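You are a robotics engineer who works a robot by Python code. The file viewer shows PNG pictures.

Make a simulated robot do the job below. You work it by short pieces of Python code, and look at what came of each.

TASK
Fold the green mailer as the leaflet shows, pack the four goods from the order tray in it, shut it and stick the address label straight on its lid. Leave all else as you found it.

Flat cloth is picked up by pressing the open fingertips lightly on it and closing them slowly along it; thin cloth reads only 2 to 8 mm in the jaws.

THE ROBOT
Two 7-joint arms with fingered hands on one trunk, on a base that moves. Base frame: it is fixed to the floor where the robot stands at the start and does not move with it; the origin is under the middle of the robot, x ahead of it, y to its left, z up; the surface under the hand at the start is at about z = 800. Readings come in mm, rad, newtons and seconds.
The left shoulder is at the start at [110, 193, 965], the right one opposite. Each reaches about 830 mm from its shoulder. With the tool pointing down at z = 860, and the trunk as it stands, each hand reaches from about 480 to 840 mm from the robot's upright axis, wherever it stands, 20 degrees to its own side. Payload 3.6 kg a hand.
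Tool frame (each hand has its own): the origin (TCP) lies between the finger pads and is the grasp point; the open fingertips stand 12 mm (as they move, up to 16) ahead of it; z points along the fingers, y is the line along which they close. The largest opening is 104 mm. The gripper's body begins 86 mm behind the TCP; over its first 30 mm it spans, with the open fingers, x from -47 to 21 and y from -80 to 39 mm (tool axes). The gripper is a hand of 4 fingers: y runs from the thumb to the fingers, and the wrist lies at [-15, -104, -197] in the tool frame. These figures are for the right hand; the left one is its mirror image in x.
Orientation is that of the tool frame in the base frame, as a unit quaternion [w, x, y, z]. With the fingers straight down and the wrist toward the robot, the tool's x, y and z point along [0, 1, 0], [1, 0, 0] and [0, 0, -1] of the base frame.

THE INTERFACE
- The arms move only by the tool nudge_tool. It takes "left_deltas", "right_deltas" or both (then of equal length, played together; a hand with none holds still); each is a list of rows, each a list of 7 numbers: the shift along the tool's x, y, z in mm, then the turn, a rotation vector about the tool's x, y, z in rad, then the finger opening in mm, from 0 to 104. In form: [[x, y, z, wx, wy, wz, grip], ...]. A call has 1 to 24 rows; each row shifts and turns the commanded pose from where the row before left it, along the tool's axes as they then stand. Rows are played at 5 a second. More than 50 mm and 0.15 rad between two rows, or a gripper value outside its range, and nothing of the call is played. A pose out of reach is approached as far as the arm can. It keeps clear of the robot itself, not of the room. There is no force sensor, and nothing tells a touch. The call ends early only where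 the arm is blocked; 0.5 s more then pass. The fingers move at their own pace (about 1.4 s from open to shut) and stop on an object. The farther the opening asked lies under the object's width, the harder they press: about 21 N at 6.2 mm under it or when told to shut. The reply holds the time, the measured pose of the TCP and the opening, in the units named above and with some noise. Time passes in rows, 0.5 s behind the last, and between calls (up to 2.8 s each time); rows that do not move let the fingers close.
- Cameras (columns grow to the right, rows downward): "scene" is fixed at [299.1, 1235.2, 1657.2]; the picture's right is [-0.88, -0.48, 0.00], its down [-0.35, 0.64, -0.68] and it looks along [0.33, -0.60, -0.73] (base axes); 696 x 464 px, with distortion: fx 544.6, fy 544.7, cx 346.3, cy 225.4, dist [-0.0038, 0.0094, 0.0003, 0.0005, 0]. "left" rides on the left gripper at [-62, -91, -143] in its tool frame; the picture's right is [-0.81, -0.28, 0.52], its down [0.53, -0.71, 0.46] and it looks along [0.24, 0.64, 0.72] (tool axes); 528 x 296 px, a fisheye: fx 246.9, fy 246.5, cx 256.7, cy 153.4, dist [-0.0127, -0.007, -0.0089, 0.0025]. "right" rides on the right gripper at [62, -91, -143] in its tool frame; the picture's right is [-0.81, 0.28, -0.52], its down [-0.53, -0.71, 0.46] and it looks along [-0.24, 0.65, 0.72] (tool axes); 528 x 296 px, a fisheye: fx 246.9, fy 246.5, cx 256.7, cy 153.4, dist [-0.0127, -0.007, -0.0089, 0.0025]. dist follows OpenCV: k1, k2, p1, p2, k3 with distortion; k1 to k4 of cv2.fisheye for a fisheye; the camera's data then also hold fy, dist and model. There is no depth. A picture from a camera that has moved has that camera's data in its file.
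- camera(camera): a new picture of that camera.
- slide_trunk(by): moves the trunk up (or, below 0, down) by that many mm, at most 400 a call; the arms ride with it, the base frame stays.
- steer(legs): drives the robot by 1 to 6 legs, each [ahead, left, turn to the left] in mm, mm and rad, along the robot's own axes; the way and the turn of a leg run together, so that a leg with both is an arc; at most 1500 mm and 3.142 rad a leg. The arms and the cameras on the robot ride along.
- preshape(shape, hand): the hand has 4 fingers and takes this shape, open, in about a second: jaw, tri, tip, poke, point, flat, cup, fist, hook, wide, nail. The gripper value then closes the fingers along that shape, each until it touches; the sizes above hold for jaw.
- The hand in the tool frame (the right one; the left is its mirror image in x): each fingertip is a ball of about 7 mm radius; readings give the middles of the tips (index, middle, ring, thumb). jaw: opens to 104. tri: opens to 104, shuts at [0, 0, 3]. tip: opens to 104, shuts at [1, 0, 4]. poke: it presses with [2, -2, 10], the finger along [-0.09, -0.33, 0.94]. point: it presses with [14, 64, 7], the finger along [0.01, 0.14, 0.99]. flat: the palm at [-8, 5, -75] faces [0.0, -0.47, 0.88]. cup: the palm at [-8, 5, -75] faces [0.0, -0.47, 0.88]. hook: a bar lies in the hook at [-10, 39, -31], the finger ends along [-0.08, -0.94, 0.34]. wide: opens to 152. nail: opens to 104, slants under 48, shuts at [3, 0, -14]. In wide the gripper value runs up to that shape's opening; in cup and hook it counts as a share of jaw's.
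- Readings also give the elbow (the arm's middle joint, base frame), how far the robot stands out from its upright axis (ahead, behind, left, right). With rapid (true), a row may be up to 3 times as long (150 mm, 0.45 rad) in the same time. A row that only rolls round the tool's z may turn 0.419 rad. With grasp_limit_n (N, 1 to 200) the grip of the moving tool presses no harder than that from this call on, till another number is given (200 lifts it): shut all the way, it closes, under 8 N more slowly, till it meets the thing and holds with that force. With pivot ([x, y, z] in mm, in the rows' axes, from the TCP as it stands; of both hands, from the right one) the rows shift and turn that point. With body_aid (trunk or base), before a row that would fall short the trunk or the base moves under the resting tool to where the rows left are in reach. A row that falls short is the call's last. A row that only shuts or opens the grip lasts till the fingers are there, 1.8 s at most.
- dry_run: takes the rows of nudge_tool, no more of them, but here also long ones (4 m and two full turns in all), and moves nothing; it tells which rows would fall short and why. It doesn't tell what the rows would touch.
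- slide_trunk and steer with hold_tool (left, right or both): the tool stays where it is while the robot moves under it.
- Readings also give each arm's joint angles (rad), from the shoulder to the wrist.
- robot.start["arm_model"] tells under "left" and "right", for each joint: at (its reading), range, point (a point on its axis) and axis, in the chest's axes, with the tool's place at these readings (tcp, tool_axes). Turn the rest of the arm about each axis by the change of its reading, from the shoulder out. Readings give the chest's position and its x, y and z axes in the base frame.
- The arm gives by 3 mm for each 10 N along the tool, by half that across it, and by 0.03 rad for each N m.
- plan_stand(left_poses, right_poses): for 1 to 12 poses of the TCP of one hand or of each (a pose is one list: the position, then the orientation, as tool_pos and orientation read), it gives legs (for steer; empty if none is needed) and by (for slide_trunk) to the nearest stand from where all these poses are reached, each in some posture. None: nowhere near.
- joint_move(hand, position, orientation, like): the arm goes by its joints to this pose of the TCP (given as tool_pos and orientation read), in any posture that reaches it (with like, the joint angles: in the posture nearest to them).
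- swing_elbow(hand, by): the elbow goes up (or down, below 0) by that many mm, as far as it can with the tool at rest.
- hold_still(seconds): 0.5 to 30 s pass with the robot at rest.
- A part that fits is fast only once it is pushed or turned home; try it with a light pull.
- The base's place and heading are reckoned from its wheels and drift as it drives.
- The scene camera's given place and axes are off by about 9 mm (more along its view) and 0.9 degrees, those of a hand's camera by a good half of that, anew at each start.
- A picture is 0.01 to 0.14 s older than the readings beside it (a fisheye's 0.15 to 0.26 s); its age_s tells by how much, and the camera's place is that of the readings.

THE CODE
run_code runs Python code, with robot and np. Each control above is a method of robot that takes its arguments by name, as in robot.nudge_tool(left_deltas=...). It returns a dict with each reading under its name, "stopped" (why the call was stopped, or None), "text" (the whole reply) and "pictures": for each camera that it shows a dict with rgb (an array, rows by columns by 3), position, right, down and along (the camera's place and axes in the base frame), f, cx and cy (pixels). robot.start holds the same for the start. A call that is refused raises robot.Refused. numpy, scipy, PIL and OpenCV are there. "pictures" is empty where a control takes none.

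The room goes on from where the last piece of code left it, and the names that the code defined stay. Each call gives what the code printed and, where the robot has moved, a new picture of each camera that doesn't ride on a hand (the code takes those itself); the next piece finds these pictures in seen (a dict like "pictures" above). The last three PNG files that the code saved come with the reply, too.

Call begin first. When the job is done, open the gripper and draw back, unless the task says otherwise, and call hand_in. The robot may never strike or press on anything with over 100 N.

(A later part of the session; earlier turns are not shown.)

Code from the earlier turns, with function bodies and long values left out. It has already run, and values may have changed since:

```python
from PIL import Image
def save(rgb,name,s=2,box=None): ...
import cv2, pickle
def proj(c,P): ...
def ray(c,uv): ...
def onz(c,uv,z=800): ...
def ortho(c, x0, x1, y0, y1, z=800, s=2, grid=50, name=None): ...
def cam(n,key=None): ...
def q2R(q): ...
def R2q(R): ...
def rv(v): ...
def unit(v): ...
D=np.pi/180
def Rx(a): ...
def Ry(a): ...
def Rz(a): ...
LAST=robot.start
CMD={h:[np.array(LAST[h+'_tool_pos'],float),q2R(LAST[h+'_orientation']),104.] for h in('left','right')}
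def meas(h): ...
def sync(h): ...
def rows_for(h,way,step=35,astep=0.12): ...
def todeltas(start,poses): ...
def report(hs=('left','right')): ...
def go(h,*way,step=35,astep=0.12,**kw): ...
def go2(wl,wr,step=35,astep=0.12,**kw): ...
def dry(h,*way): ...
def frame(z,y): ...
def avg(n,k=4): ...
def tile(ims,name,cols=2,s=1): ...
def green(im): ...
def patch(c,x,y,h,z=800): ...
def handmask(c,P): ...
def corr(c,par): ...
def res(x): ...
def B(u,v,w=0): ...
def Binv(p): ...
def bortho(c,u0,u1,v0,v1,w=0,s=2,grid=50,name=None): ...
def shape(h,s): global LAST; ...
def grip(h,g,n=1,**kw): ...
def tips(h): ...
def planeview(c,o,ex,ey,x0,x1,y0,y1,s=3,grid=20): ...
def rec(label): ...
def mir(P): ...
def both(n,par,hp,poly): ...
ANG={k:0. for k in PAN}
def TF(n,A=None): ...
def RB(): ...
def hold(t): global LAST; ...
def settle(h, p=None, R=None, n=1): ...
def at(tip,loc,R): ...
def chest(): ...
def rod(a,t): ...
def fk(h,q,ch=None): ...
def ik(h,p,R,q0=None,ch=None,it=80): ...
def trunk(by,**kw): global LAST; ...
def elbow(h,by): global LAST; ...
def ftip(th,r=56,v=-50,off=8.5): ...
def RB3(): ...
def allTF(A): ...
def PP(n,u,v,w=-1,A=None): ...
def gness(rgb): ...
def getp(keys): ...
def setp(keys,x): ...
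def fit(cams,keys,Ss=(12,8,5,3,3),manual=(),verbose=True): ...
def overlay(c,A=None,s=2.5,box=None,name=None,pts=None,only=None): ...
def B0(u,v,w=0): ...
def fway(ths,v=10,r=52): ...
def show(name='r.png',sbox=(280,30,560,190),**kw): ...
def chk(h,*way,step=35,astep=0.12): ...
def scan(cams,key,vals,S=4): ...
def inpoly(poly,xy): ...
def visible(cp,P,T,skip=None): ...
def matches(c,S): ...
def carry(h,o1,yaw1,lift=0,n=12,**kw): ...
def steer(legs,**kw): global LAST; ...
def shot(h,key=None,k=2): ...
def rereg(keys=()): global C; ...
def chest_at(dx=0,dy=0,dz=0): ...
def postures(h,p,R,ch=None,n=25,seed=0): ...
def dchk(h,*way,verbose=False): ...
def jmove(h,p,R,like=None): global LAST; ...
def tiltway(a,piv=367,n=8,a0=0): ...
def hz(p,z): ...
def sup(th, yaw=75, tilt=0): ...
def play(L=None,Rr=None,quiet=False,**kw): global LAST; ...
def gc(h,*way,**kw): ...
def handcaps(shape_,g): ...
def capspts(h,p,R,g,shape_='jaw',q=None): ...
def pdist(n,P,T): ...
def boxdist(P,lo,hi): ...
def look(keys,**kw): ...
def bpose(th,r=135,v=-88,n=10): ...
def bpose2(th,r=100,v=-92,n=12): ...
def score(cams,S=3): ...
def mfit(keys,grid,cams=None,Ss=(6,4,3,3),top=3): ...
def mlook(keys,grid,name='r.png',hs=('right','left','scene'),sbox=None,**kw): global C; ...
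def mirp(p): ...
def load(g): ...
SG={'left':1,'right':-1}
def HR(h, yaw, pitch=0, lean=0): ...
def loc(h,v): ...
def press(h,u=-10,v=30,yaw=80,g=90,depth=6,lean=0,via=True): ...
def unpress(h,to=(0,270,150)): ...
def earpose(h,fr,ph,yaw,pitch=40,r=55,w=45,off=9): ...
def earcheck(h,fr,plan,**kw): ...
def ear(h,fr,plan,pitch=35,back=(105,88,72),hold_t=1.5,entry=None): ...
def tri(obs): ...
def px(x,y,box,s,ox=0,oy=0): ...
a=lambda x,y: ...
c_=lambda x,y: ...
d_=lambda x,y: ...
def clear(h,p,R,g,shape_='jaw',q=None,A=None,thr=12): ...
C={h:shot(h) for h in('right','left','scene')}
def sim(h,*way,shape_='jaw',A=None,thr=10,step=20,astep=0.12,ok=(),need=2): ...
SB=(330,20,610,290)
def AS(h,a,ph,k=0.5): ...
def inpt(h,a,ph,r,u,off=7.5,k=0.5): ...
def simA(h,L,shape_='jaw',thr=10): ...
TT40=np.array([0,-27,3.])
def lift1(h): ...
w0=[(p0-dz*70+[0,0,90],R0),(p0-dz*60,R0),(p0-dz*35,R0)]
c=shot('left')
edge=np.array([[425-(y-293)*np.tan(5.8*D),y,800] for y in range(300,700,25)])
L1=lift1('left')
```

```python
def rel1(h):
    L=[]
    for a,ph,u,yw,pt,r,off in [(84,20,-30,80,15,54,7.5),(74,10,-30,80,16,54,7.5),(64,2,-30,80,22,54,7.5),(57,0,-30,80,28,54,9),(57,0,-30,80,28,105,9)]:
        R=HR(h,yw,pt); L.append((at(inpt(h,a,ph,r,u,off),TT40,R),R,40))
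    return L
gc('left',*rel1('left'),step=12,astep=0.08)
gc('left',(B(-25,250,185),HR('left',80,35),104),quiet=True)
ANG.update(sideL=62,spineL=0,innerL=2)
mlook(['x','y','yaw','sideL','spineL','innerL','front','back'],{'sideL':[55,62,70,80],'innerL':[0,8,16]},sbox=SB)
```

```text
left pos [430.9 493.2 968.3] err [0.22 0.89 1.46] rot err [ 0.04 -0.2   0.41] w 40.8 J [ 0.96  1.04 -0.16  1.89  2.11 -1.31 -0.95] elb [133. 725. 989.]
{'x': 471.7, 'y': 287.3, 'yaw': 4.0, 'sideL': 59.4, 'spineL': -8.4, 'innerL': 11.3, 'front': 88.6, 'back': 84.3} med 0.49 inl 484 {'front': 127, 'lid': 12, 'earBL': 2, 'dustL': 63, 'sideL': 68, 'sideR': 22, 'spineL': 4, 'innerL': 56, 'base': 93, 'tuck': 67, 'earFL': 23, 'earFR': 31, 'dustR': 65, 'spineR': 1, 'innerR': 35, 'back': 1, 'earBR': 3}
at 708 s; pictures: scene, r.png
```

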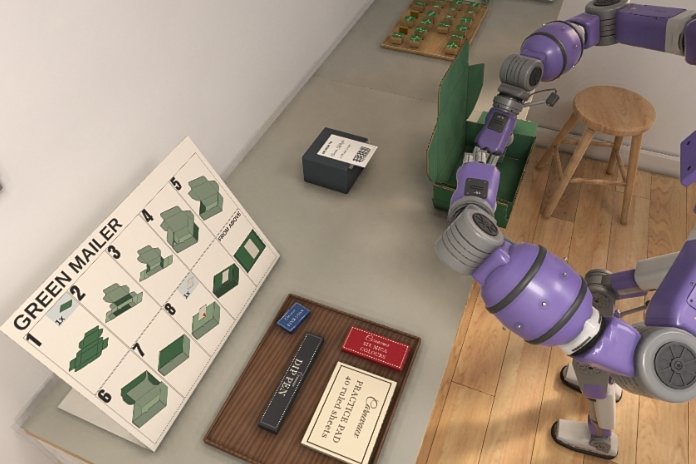

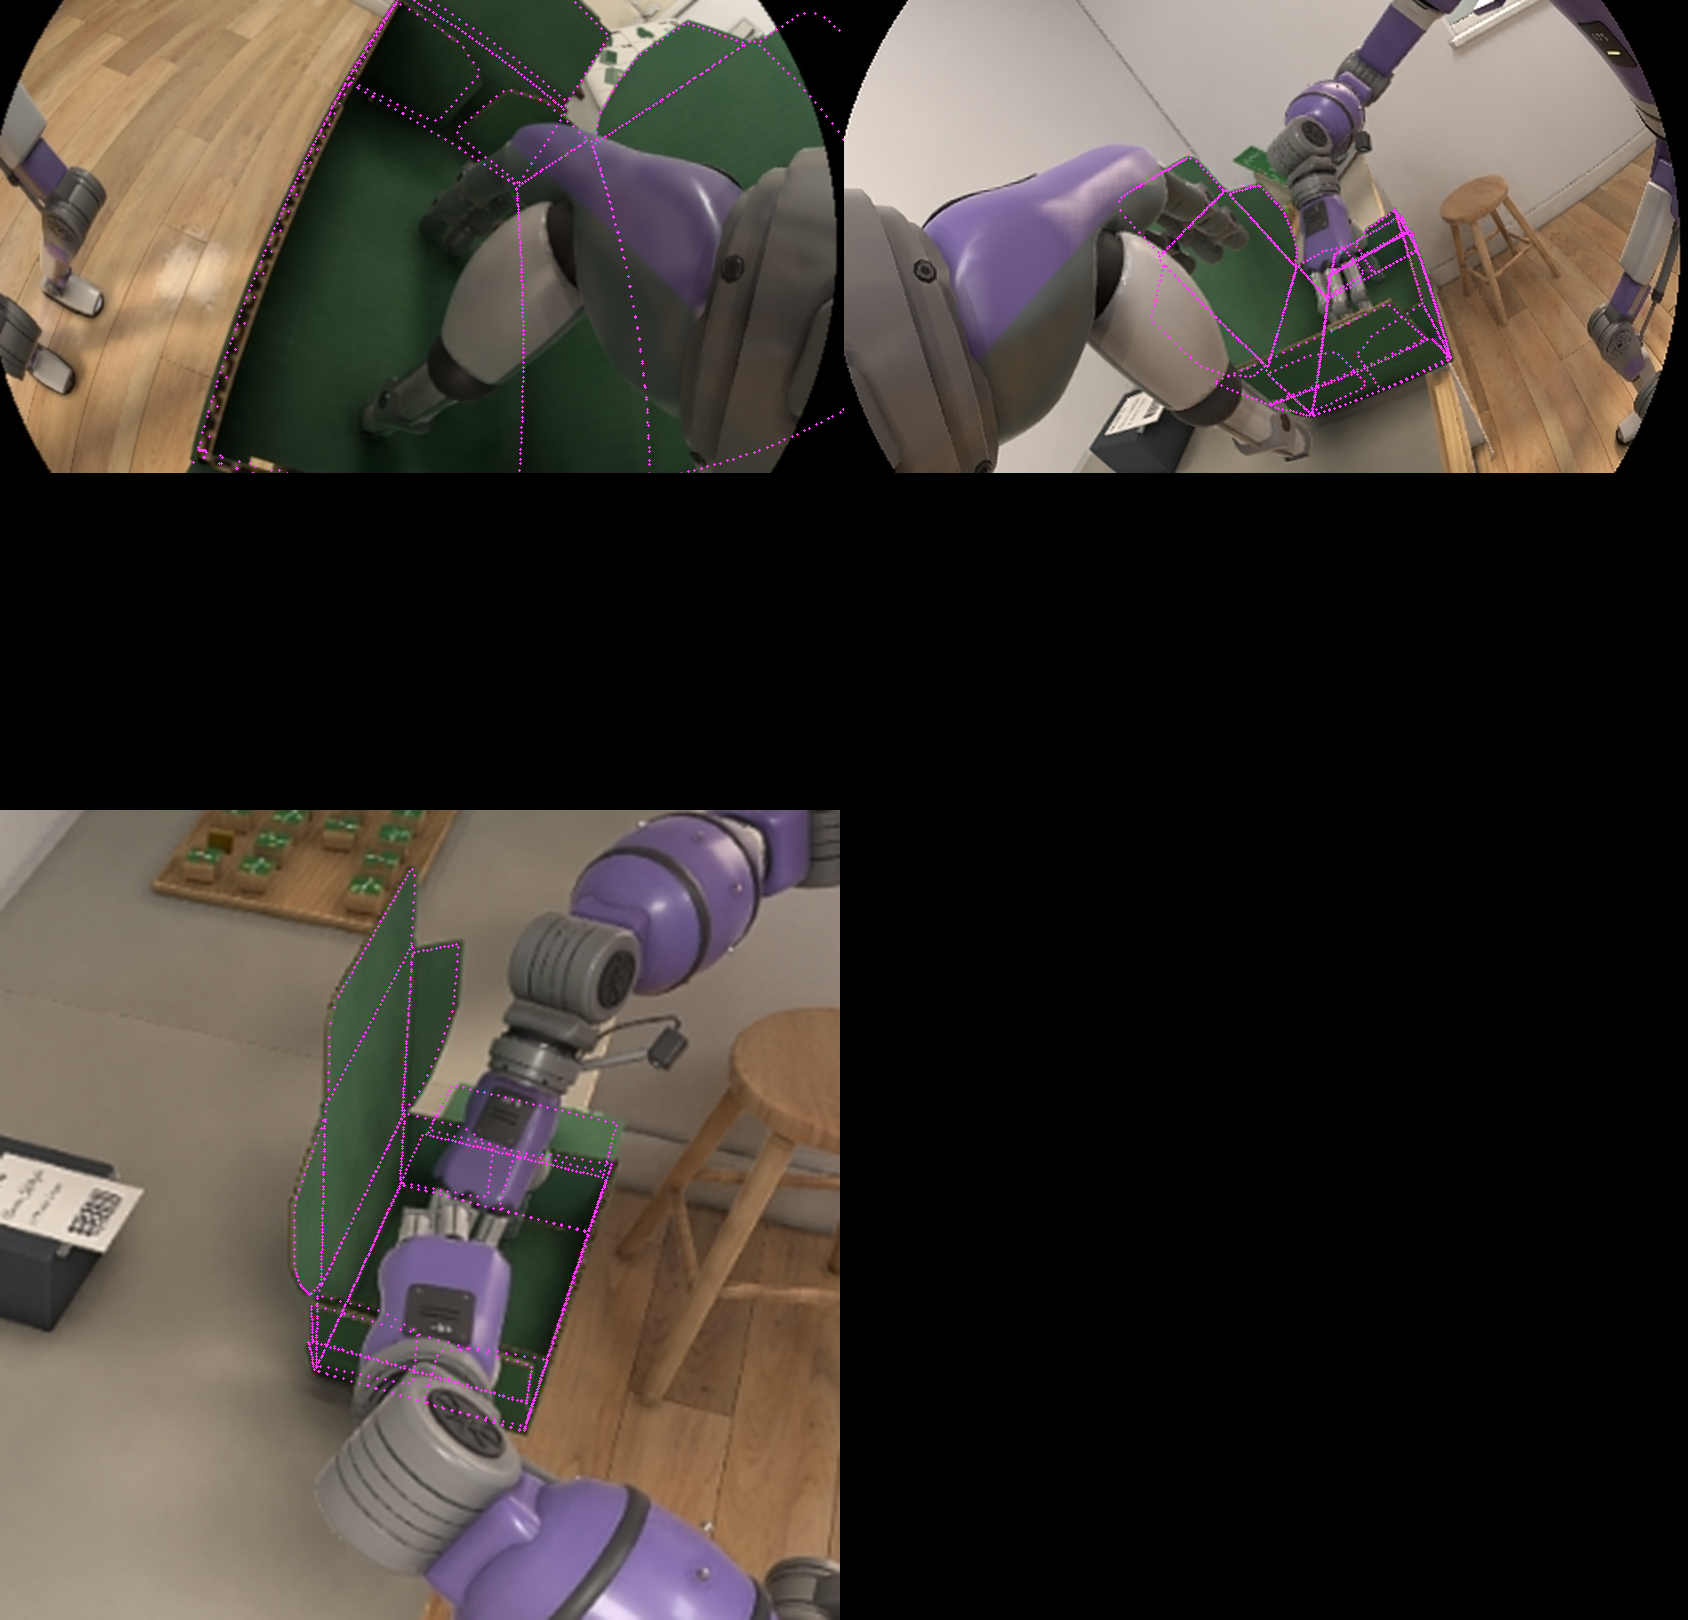

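```python
ANG.update(spineL=0,innerL=3)
def rollpose(h,a,ph,r,pt=None,g=None,off=7.5,u=-8,Tw=42,k=0.5,Tv=127.5):
    s=SG[h]; F=Binv(inpt(h,a,ph,r,u,off,k)); F[1]*=s
    if g is None:
        T=np.array([u,Tv,min(Tw,F[2])]); d=F-T; g=max(0,np.hypot(d[1],d[2])-15); pt=np.arctan2(d[2],-d[1])/D
    R=HR(h,90,pt); F[1]*=s
    return at(B(*F),(0,7+g/2,4),R),R,g,AS(h,a,ph,k)
def roll2(h,a0=59):
    L=[rollpose(h,a0,3,57,42,104,off=20)]+[rollpose(h,a,ph,57,42,104) for a,ph in[(a0,3),(66,8),(72,13),(78,17),(84,19),(90,21),(91,30)]]
    L+=[rollpose(h,91,ph,r,pt,g) for ph,r,pt,g in[(40,57,42,100),(50,56,41,95),(60,56,40,89),(70,55,38,82),(80,54,35,74)]]
    L+=[rollpose(h,90.5,ph,r) for ph,r in[(90,53),(102,52),(114,51),(126,50),(136,49),(145,48),(153,47),(161,46),(169,45),(177,44)]]
    return L
L2=roll2('left'); simA('left',L2)
pr,Rr_=meas('right')
for l in L2[10:]: print(round(l[3]['spineL']*2),{k:v for k,v in clear('right',pr,Rr_,90,'jaw',None,l[3],25).items() if k[0] in('innerL',)},end='; ')
def hh(pl,Rl,gl,pr,Rr,gr,sl='jaw',sr='jaw'):
    P,r,nm=capspts('left',pl,Rl,gl,sl); Q,r2,n2=capspts('right',pr,Rr,gr,sr); d=np.linalg.norm(P[:,None]-Q[None],axis=2)-r[:,None]-r2[None]; i,j=np.unravel_index(d.argmin(),d.shape); return int(d.min()),str(nm[i]),str(n2[j])
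print([hh(*l[:3],pr,Rr_,90)[0] for l in L2])
p0,R0=L2[0][:2]
w0=[(B(-8,300,150),R0,104),(p0+RB()[:,1]*35+[0,0,5],R0,104),(p0,R0,104)]
sim('left',*w0); print(dchk('left',*w0,*[l[:3] for l in L2[1::2]],verbose=True))
```

```text
0 [ -8. 252.  72.] g 104 ik 0.1 {}
1 [ -8. 241.  78.] g 104 ik 0.0 {('innerL', 't1'): 0, ('innerL', 't0'): 0, ('innerL', 't2'): 1, ('innerL', 'f1'): 6, ('innerL', 'f0'): 6, ('innerL', 'f2'): 7}
2 [ -8. 221.  89.] g 104 ik 0.0 {('innerL', 't1'): 0, ('innerL', 't0'): 0, ('innerL', 't2'): 2, ('innerL', 'f1'): 9, ('innerL', 'f0'): 9}
3 [ -8. 203.  96.] g 104 ik 0.0 {('innerL', 't0'): 1, ('innerL', 't1'): 1, ('innerL', 't2'): 2}
4 [ -8. 184.  99.] g 104 ik 0.0 {('innerL', 't0'): 1, ('innerL', 't1'): 1, ('innerL', 't2'): 3}
5 [ -8. 168. 101.] g 104 ik 0.0 {('innerL', 't0'): 1, ('innerL', 't1'): 1, ('innerL', 't2'): 3}
6 [ -8. 151. 100.] g 104 ik 0.0 {('innerL', 't0'): 1, ('innerL', 't1'): 1, ('innerL', 't2'): 4}
7 [ -8. 140.  97.] g 104 ik 0.2 {('innerL', 't0'): 1, ('innerL', 't1'): 1, ('innerL', 't2'): 4}
8 [ -8. 129.  93.] g 100 ik 0.2 {('innerL', 't0'): 1, ('innerL', 't1'): 1, ('innerL', 't2'): 4}
9 [ -8. 120.  89.] g 95 ik 0.1 {('innerL', 't0'): 1, ('innerL', 't1'): 1, ('innerL', 't2'): 4}
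10 [ -8. 111.  84.] g 89 ik 0.1 {('innerL', 't0'): 1, ('innerL', 't1'): 1, ('innerL', 't2'): 4}
11 [ -8. 104.  79.] g 82 ik 0.0 {('innerL', 't0'): 1, ('innerL', 't1'): 1, ('innerL', 't2'): 4, ('earFL', 'tt'): 7}
12 [-8. 99. 74.] g 74 ik 0.0 {('earFL', 'tt'): 0, ('innerL', 't0'): 1, ('innerL', 't1'): 1, ('innerL', 't2'): 4, ('sideL', 'tt'): 6}
13 [-8. 95. 68.] g 66 ik 0.1 {('earFL', 'tt'): -6, ('sideL', 'tt'): 0, ('innerL', 't0'): 1, ('innerL', 't1'): 1, ('innerL', 't2'): 3, ('earFL', 'th'): 9}
14 [-8. 95. 62.] g 61 ik 0.0 {('earFL', 'tt'): -6, ('sideL', 'tt'): 0, ('innerL', 't0'): 1, ('innerL', 't1'): 1, ('innerL', 't2'): 3, ('earFL', 'th'): 8}
15 [-8. 95. 57.] g 55 ik 0.0 {('earFL', 'tt'): -6, ('sideL', 'tt'): 0, ('innerL', 't0'): 1, ('innerL', 't1'): 1, ('innerL', 't2'): 3, ('earFL', 'th'): 7}
16 [-8. 97. 52.] g 48 ik 0.0 {('earFL', 'tt'): -6, ('sideL', 'tt'): -1, ('innerL', 't0'): 1, ('innerL', 't1'): 1, ('innerL', 't2'): 3, ('earFL', 'th'): 6}
17 [-8. 99. 48.] g 42 ik 0.0 {('earFL', 'tt'): -7, ('sideL', 'tt'): -1, ('innerL', 't0'): 0, ('innerL', 't1'): 0, ('innerL', 't2'): 2, ('earFL', 'th'): 4, ('sideL', 'th'): 9}
18 [ -8. 101.  45.] g 37 ik 0.0 {('earFL', 'tt'): -7, ('sideL', 'tt'): -1, ('innerL', 't0'): 0, ('innerL', 't1'): 0, ('innerL', 't2'): 2, ('earFL', 'th'): 3, ('sideL', 'th'): 7, ('spineL', 'th'): 9}
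19 [ -8. 104.  41.] g 31 ik 0.0 {('earFL', 'tt'): -7, ('sideL', 'tt'): -1, ('innerL', 't0'): 0, ('innerL', 't1'): 0, ('earFL', 'th'): 1, ('innerL', 't2'): 1, ('sideL', 'th'): 7}
20 [ -8. 107.  37.] g 25 ik 0.0 {('earFL', 'tt'): -7, ('sideL', 'tt'): -1, ('innerL', 't0'): -1, ('innerL', 't1'): -1, ('innerL', 't2'): 0, ('earFL', 'th'): 1, ('sideL', 'th'): 7, ('earBL', 'tt'): 10}
21 [ -8. 110.  35.] g 19 ik 0.0 {('earFL', 'tt'): -7, ('sideL', 'tt'): -1, ('innerL', 't1'): -1, ('innerL', 't0'): -1, ('innerL', 't2'): -1, ('earFL', 'th'): 1, ('sideL', 'th'): 7, ('innerL', 'f1'): 8, ('innerL', 'f0'): 8, ('innerL', 'f2'): 9, ('earBL', 'tt'): 10}
22 [ -8. 113.  34.] g 13 ik 0.0 {('earFL', 'tt'): -7, ('sideL', 'tt'): -2, ('innerL', 't1'): -1, ('innerL', 't0'): -1, ('innerL', 't2'): -1, ('earFL', 'th'): 1, ('earBL', 't2'): 6, ('innerL', 'f2'): 6, ('innerL', 'f1'): 6, ('innerL', 'f0'): 6, ('earBL', 't1'): 7, ('sideL', 'th'): 7, ('sideL', 't1'): 8, ('sideL', 't0'): 8, ('sideL', 't2'): 8, ('innerL', 'tt'): 8, ('earBL', 'tt'): 9}
60 {}; 70 {}; 80 {}; 90 {('innerL', 'f0'): 21, ('innerL', 'f1'): 24}; 102 {('innerL', 'f0'): 16, ('innerL', 'f2'): 19, ('innerL', 'f1'): 18}; 114 {('innerL', 't0'): 24, ('innerL', 'f0'): 16, ('innerL', 'f2'): 21, ('innerL', 'f1'): 19}; 126 {('innerL', 't0'): 23, ('innerL', 'f0'): 21, ('innerL', 'f1'): 24}; 136 {}; 145 {}; 153 {}; 161 {}; 169 {}; 177 {}; [179, 170, 157, 143, 126, 111, 95, 84, 73, 63, 54, 47, 41, 36, 31, 28, 27, 27, 30, 34, 39, 44, 49]
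left clear {}
left 20 rows: every row is in reach
True
at 708 s; pictures: scene
```

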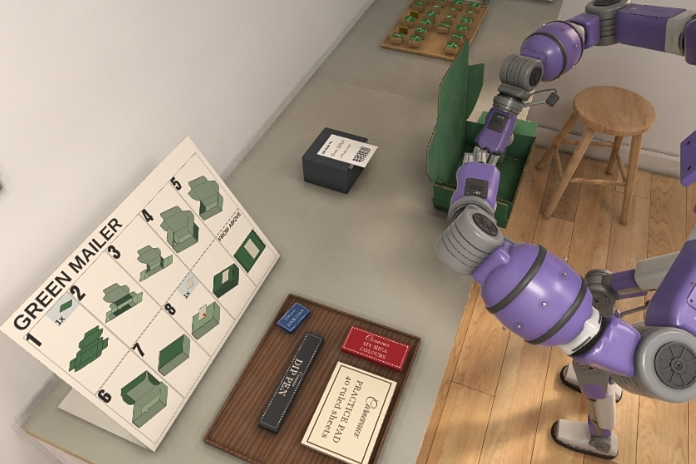

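```python
ANG['earFL']=89
go('left',*w0,step=25,quiet=True); settle('left')
go('left',*[l[:3] for l in L2[1:15]],step=13,astep=0.15); print(Binv(tips('left')))
ANG.update(sideL=90,spineL=51,innerL=51)
mlook(['x','y','yaw','sideL','spineL','innerL'],{'spineL':[20,40,60,80],'innerL':[20,40,60,80]},sbox=SB)
```

```text
left pos [454.6 384.  866.6] err [-2.45  2.93  1.99] rot err [-0.15  0.11  0.06] w 64.3 J [ 1.07  0.72 -0.48  1.79  1.84 -1.3  -1.04] elb [193. 660. 924.]
[[-16.67  59.44  76.88]
 [  0.73  60.12  77.97]
 [ 17.44  62.16  80.51]
 [-10.2  127.34  45.9 ]]
{'x': 471.8, 'y': 284.2, 'yaw': 4.2, 'sideL': 88.8, 'spineL': 51.0, 'innerL': 140.2} med 0.62 inl 369 {'base': 42, 'front': 83, 'lid': 15, 'dustL': 70, 'spineL': 13, 'innerL': 32, 'back': 7, 'tuck': 93, 'earFL': 14, 'earFR': 31, 'earBL': 14, 'dustR': 45, 'sideL': 38, 'sideR': 13, 'innerR': 28, 'earBR': 3}
at 715 s; pictures: scene, r.png
```

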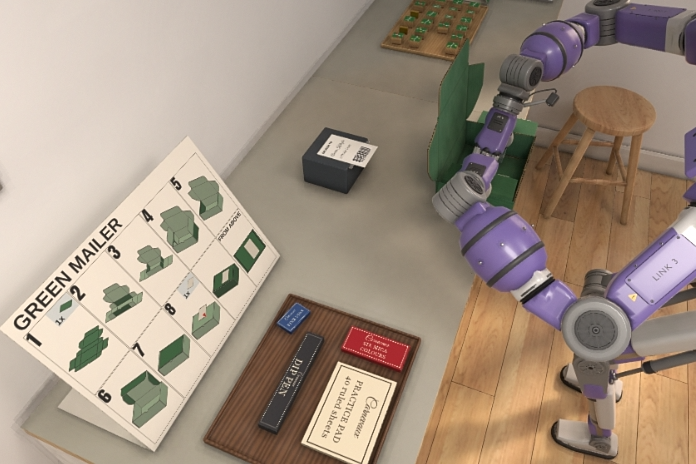

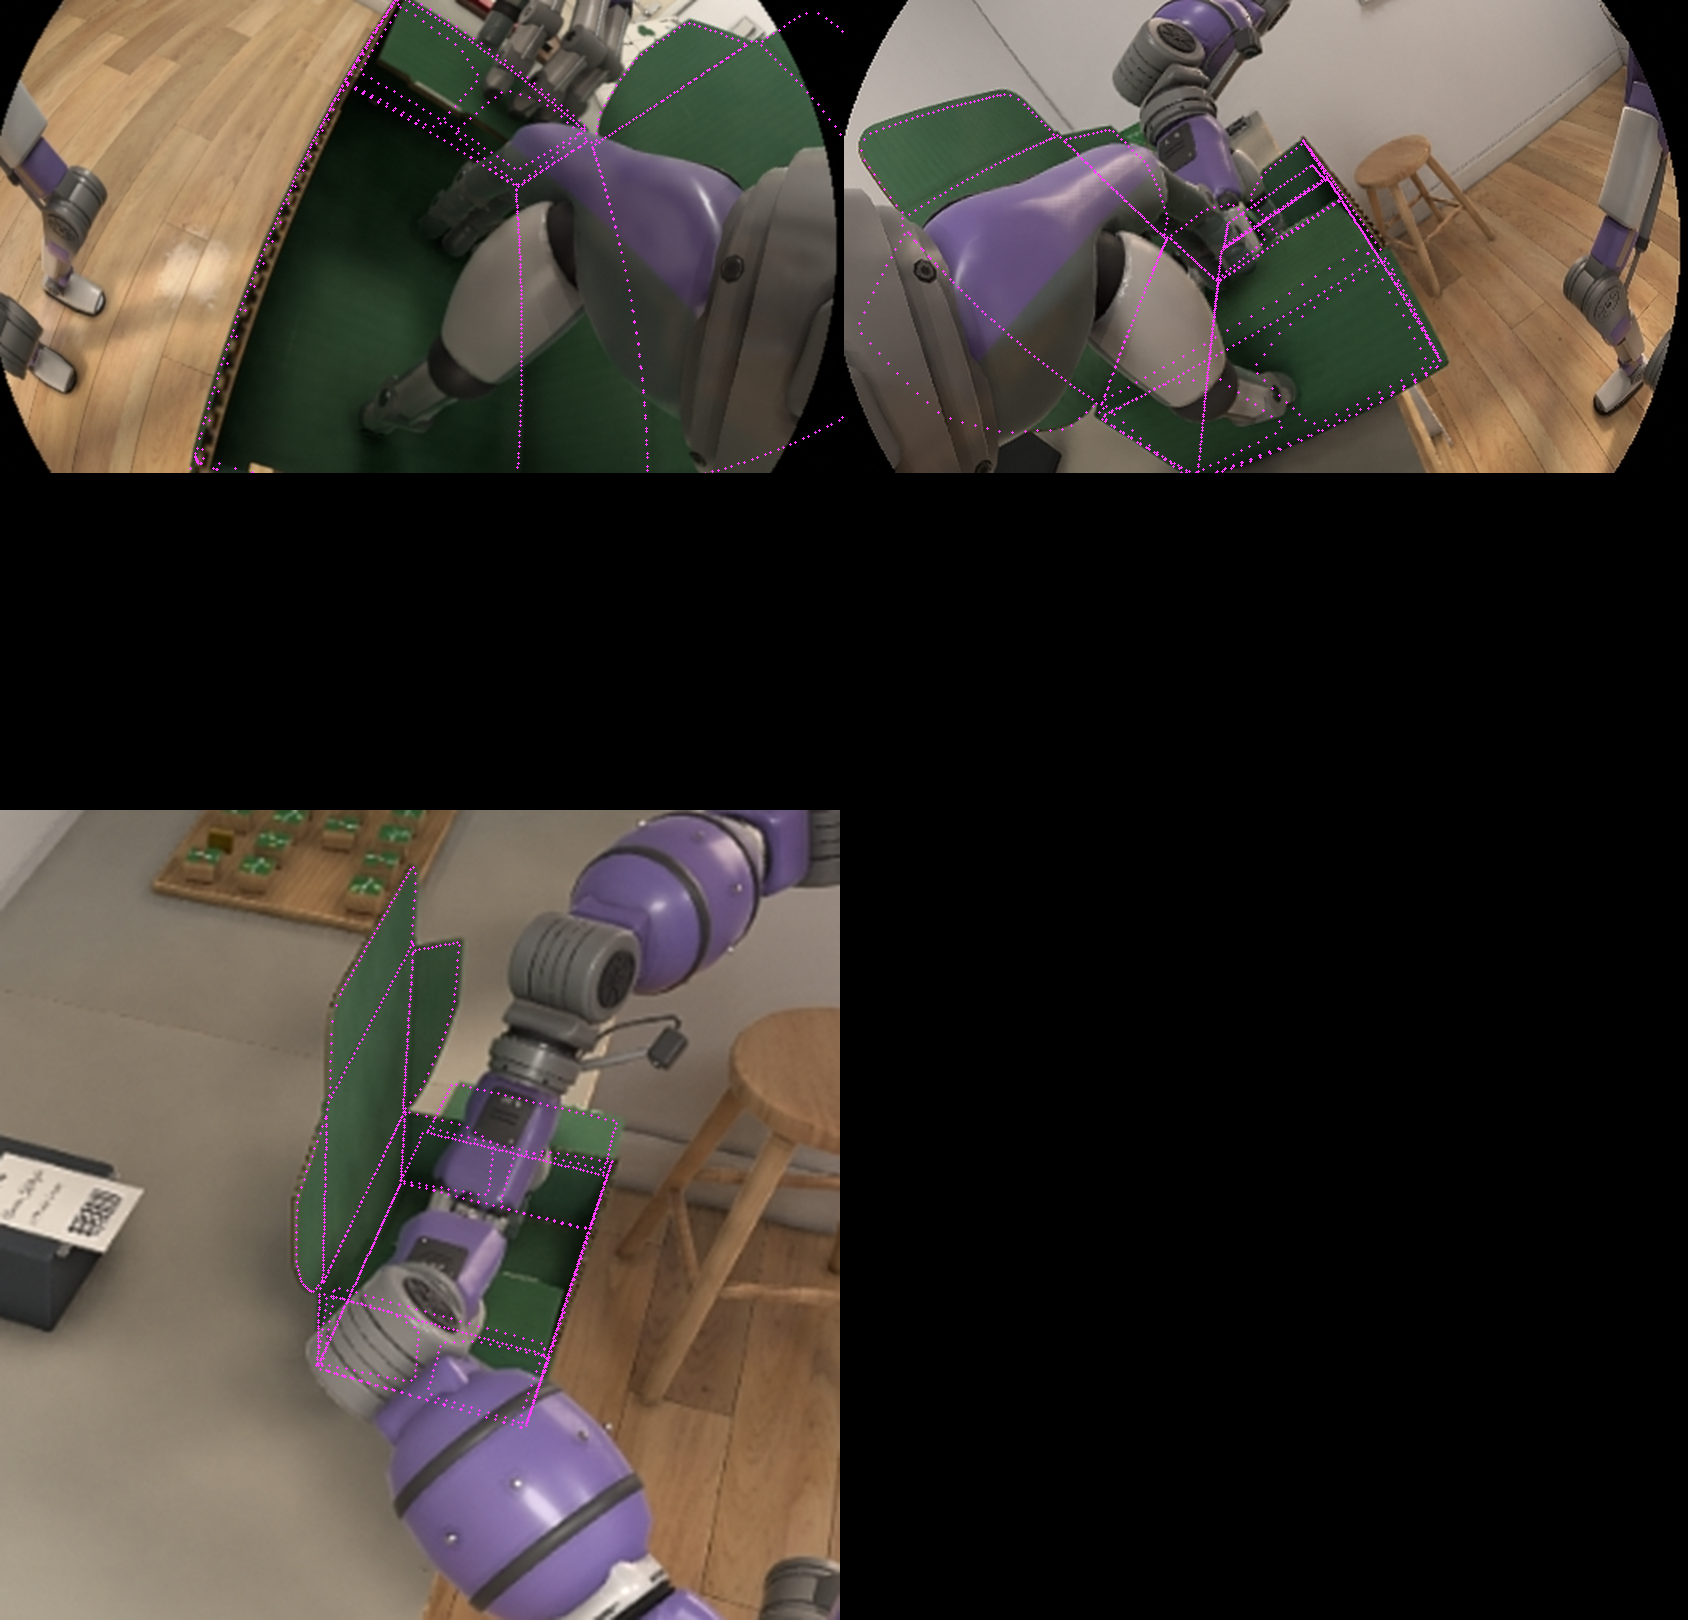

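```python
ANG.update(sideL=90,spineL=51,innerL=51)
go('left',*[l[:3] for l in L2[15:20]],step=13,astep=0.2); print(Binv(tips('left')))
ANG.update(spineL=76,innerL=76); look([],fitit=False,name='l.png',sbox=SB)
go('left',*[l[:3] for l in L2[20:]],step=13,astep=0.2); print(Binv(tips('left')))
go('left',(B(-8,115,32),None,4)); hold(0.5); print(Binv(tips('left')),LAST['left_width'])
ANG.update(spineL=90,innerL=90); look([],fitit=False,sbox=SB)
```

```text
left pos [452.6 390.4 845.5] err [-3.79 -0.    2.63] rot err [ 0.12 -0.11  0.1 ] w 34.7 J [ 1.29  0.7  -0.72  1.88  1.48 -1.46 -0.73] elb [236. 655. 952.]
[[-17.94  81.89  39.24]
 [ -1.44  80.48  38.87]
 [ 15.65  83.46  44.01]
 [-12.72 127.28  40.24]]
left pos [452.6 400.5 840.3] err [-3.16  1.16  4.44] rot err [-0.34 -0.13 -0.13] w 23.9 J [ 1.27  0.72 -0.71  1.87  1.5  -1.45 -0.77] elb [231. 661. 954.]
[[-16.99  97.56  34.51]
 [ -0.5   96.49  35.54]
 [ 15.71  98.93  38.66]
 [-11.95 128.15  36.73]]
left pos [452.5 400.  840.1] err [-2.97  1.65  5.8 ] rot err [-0.34 -0.01 -0.13] w 23.2 J [ 1.27  0.72 -0.71  1.87  1.49 -1.45 -0.77] elb [228. 659. 954.]
[[-15.63  97.66  33.22]
 [ -0.74  96.    35.42]
 [ 17.17  97.94  39.21]
 [-11.29 127.16  36.54]] 23.2
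at 720 s; pictures: scene, l.png, r.png
```

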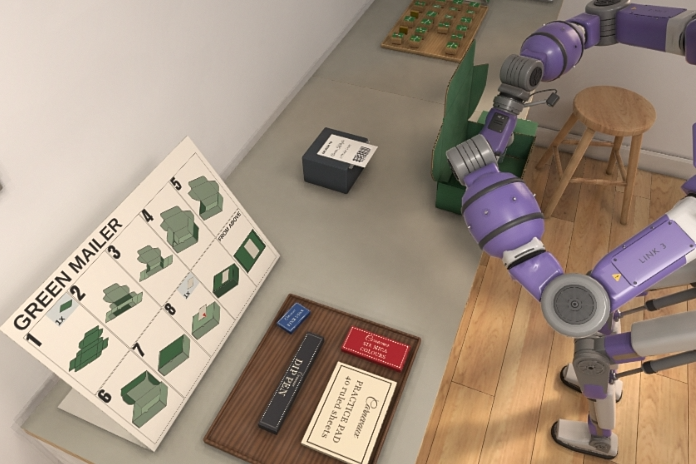

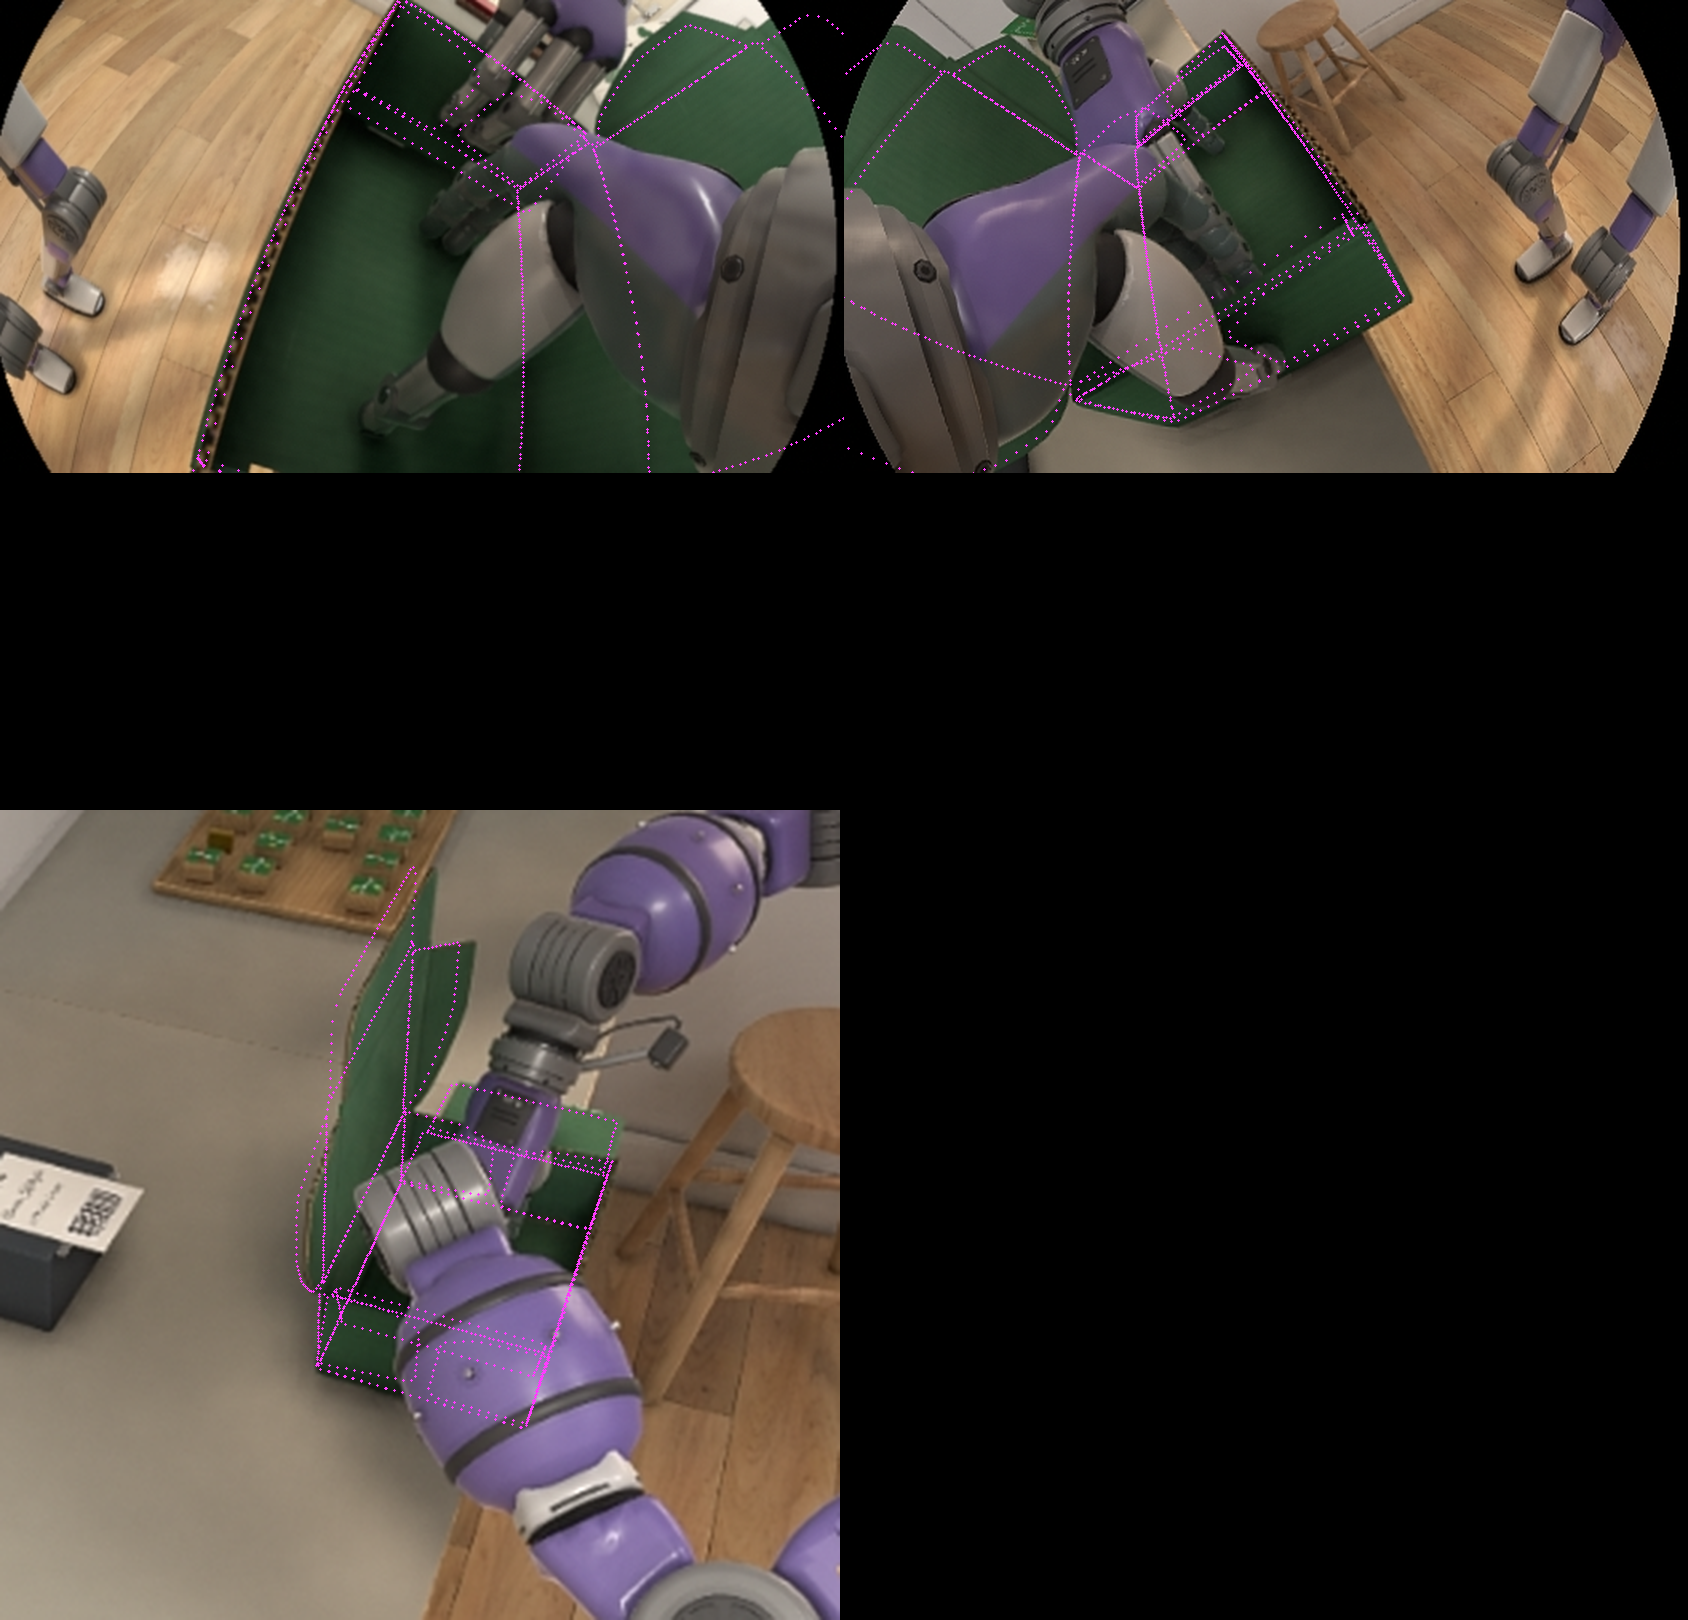

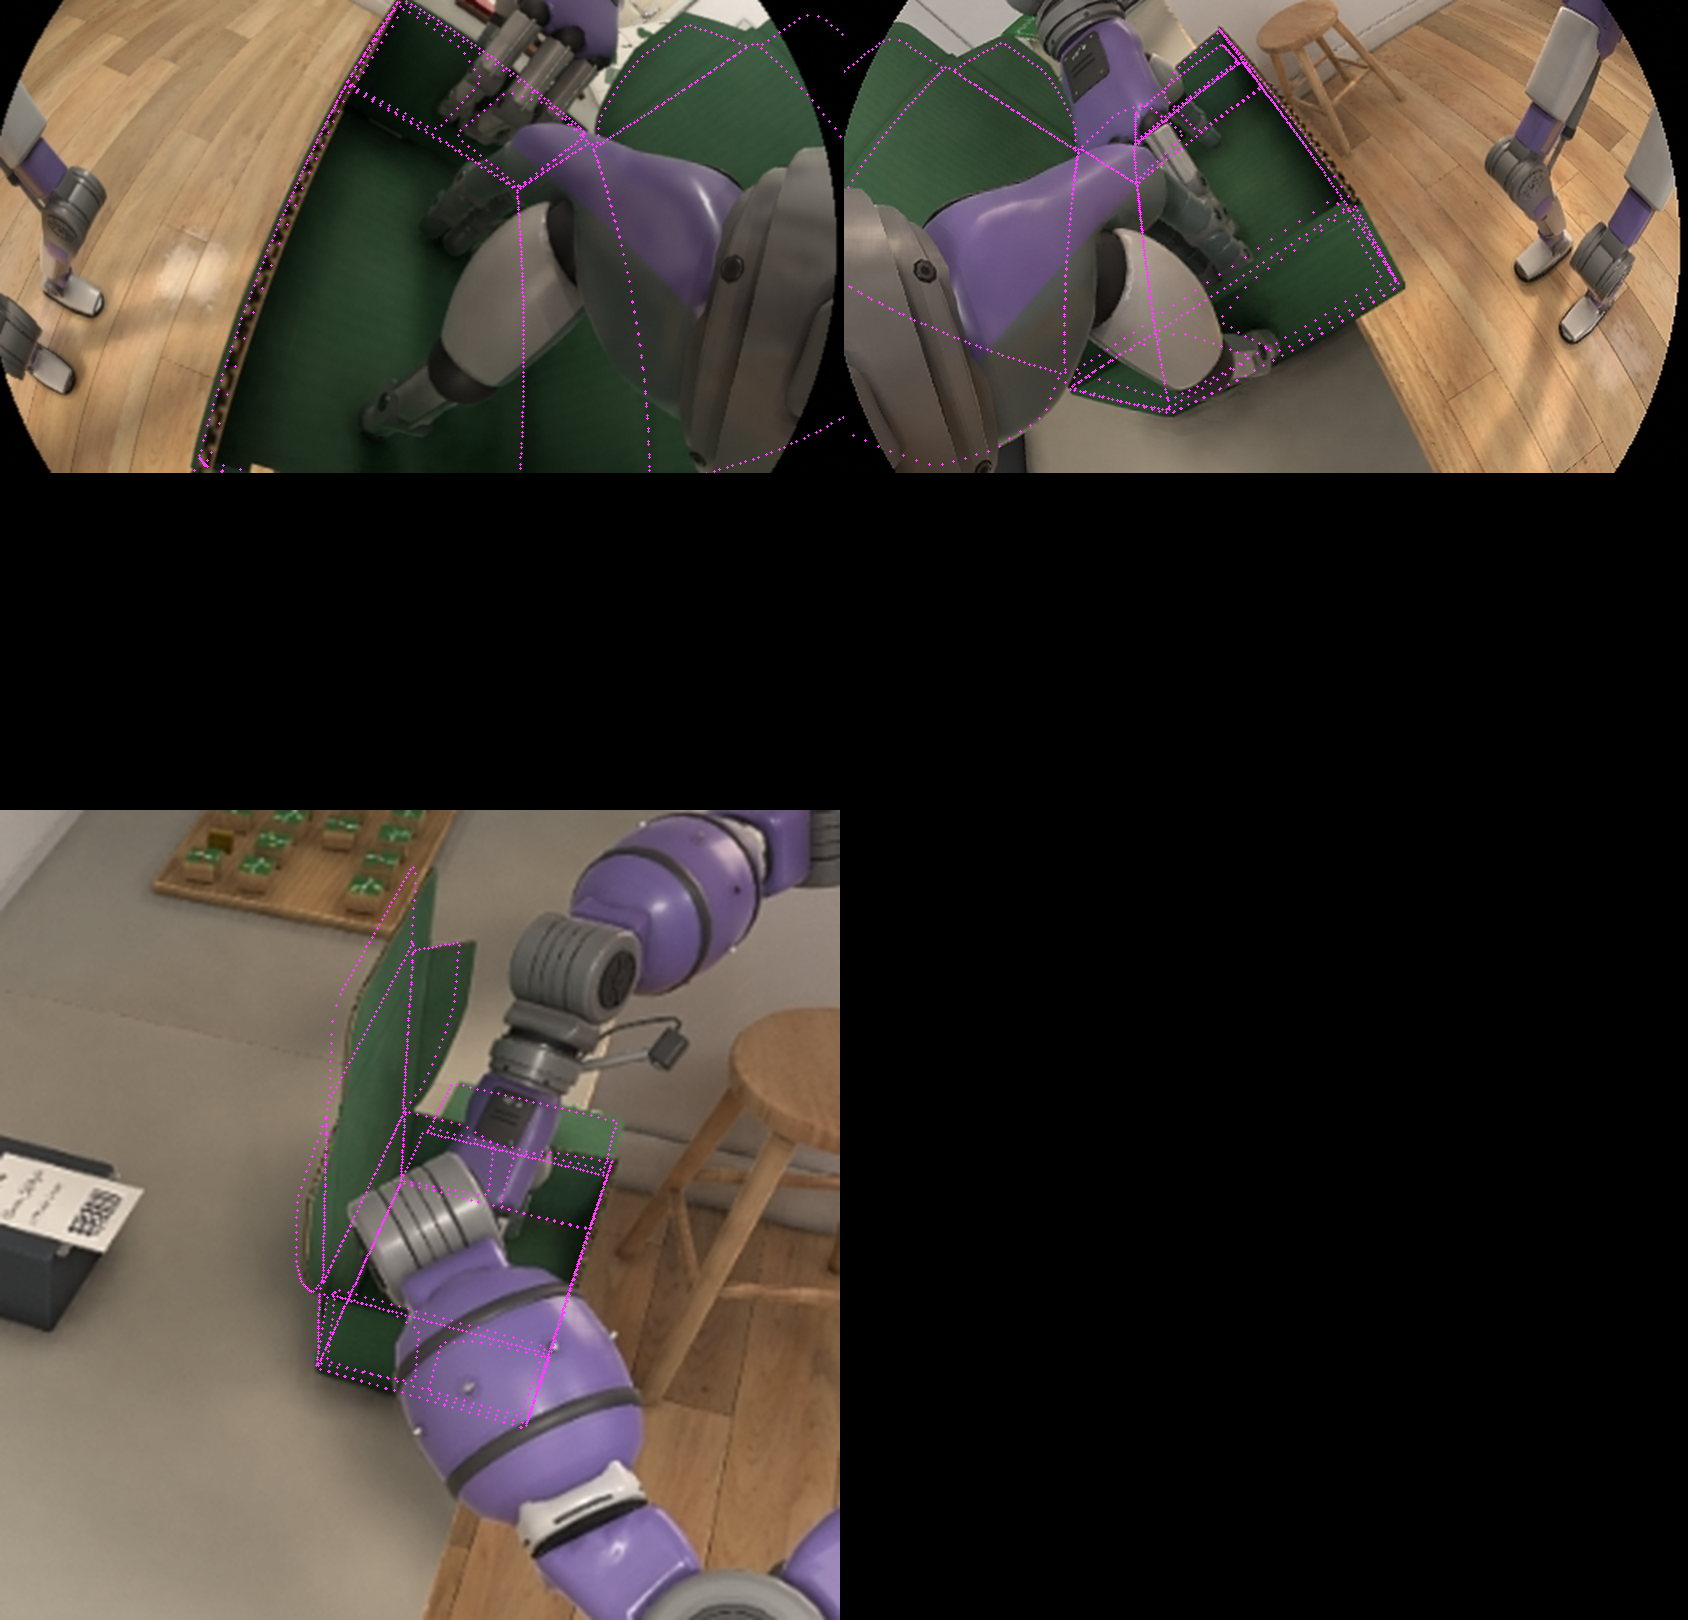

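```python
def zoom(c,box,s=5,gam=0.6,name=None,pts=None):
    a=np.asarray(c['rgb']).astype(float)/255; a=(np.clip(a,0,1)**gam*255).astype(np.uint8)
    im=np.array(Image.fromarray(a).crop(box).resize((int((box[2]-box[0])*s),int((box[3]-box[1])*s)),Image.LANCZOS))
    if pts is not None:
        for q in (proj(c,np.array(pts))-box[:2]+0.5)*s-0.5:
            if abs(q).max()<5000: cv2.circle(im,(int(round(q[0])),int(round(q[1]))),2,(255,255,0),-1)
    if name: Image.fromarray(im).save(name)
    return im
c=shot('right',k=5)
pts=[B(u,v,0) for u in(-70,-60) for v in(90,100,110,118)]
zoom(c,(190,0,380,130),7,0.5,'z.png',pts); print()
```

```text
at 720 s; pictures: z.png
```

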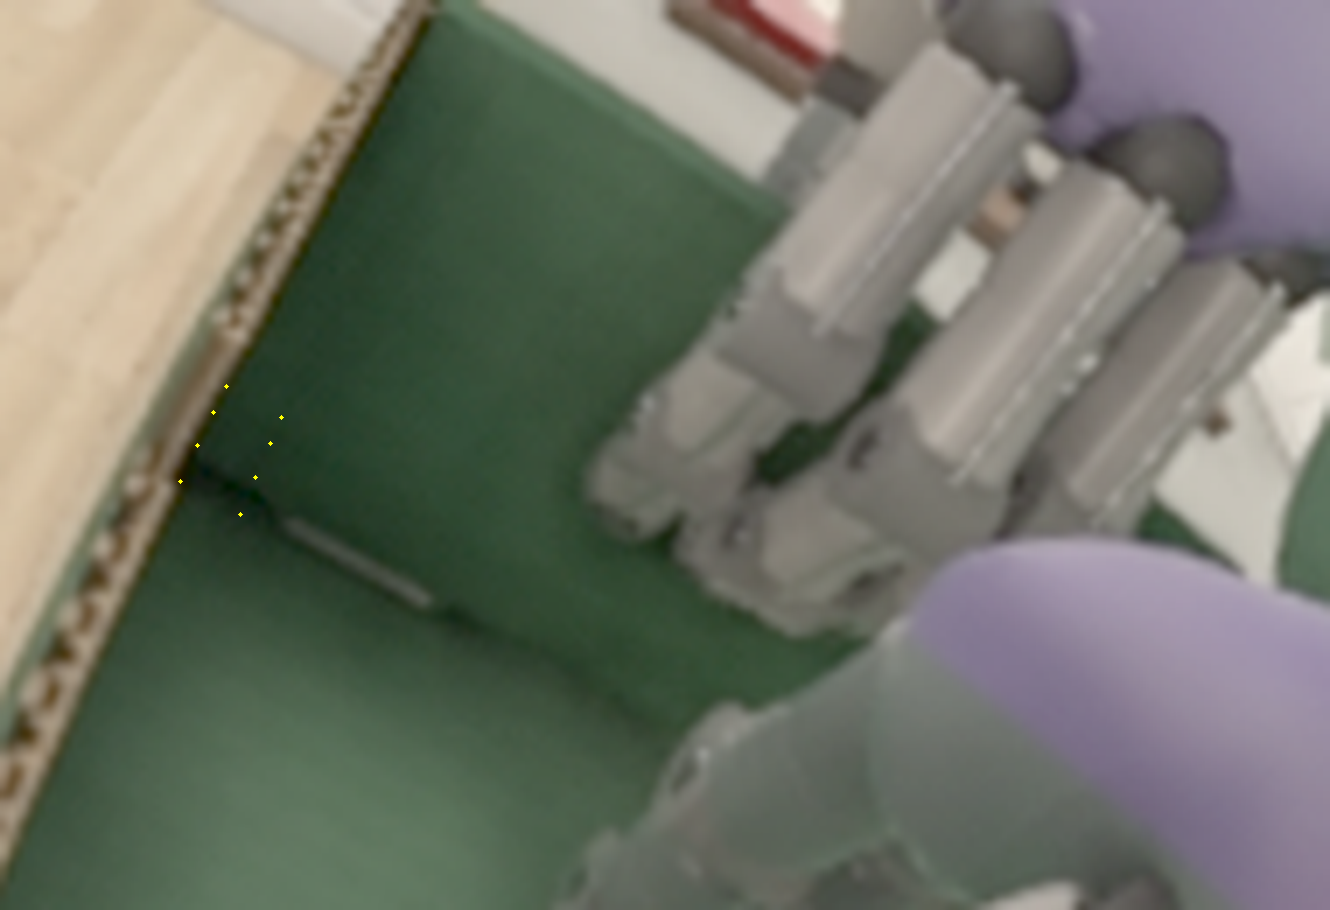

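```python
for i in range(3):
    go('left',(CMD['left'][0]+[0,0,3.5],None,0)); print(Binv(tips('left'))[[1,3]])
    if LAST['left_width']<14: break
c=shot('right',k=5)
zoom(c,(190,0,380,130),7,0.5,'z.png',pts); print()
```

```text
left pos [452.2 400.1 840.6] err [-3.27  1.75  2.8 ] rot err [-0.23 -0.01 -0.13] w 22.8 J [ 1.27  0.72 -0.71  1.87  1.49 -1.45 -0.77] elb [230. 660. 955.]
[[ -0.93  96.12  35.78]
 [-10.68 128.47  37.55]]
left pos [452.6 398.8 841.4] err [-2.87  0.45  0.1 ] rot err [-0.    0.11 -0.13] w 22.3 J [ 1.28  0.72 -0.71  1.87  1.5  -1.46 -0.76] elb [231. 662. 957.]
[[ -0.63  94.81  36.48]
 [-10.38 127.15  38.4 ]]
left pos [453.7 398.9 843.4] err [-1.77  0.55 -1.4 ] rot err [ 0.11  0.   -0.13] w 19.3 J [ 1.28  0.72 -0.71  1.87  1.49 -1.46 -0.76] elb [231. 662. 957.]
[[  1.59  97.03  36.66]
 [-10.47 127.48  38.22]]
at 722 s; pictures: scene, z.png
```

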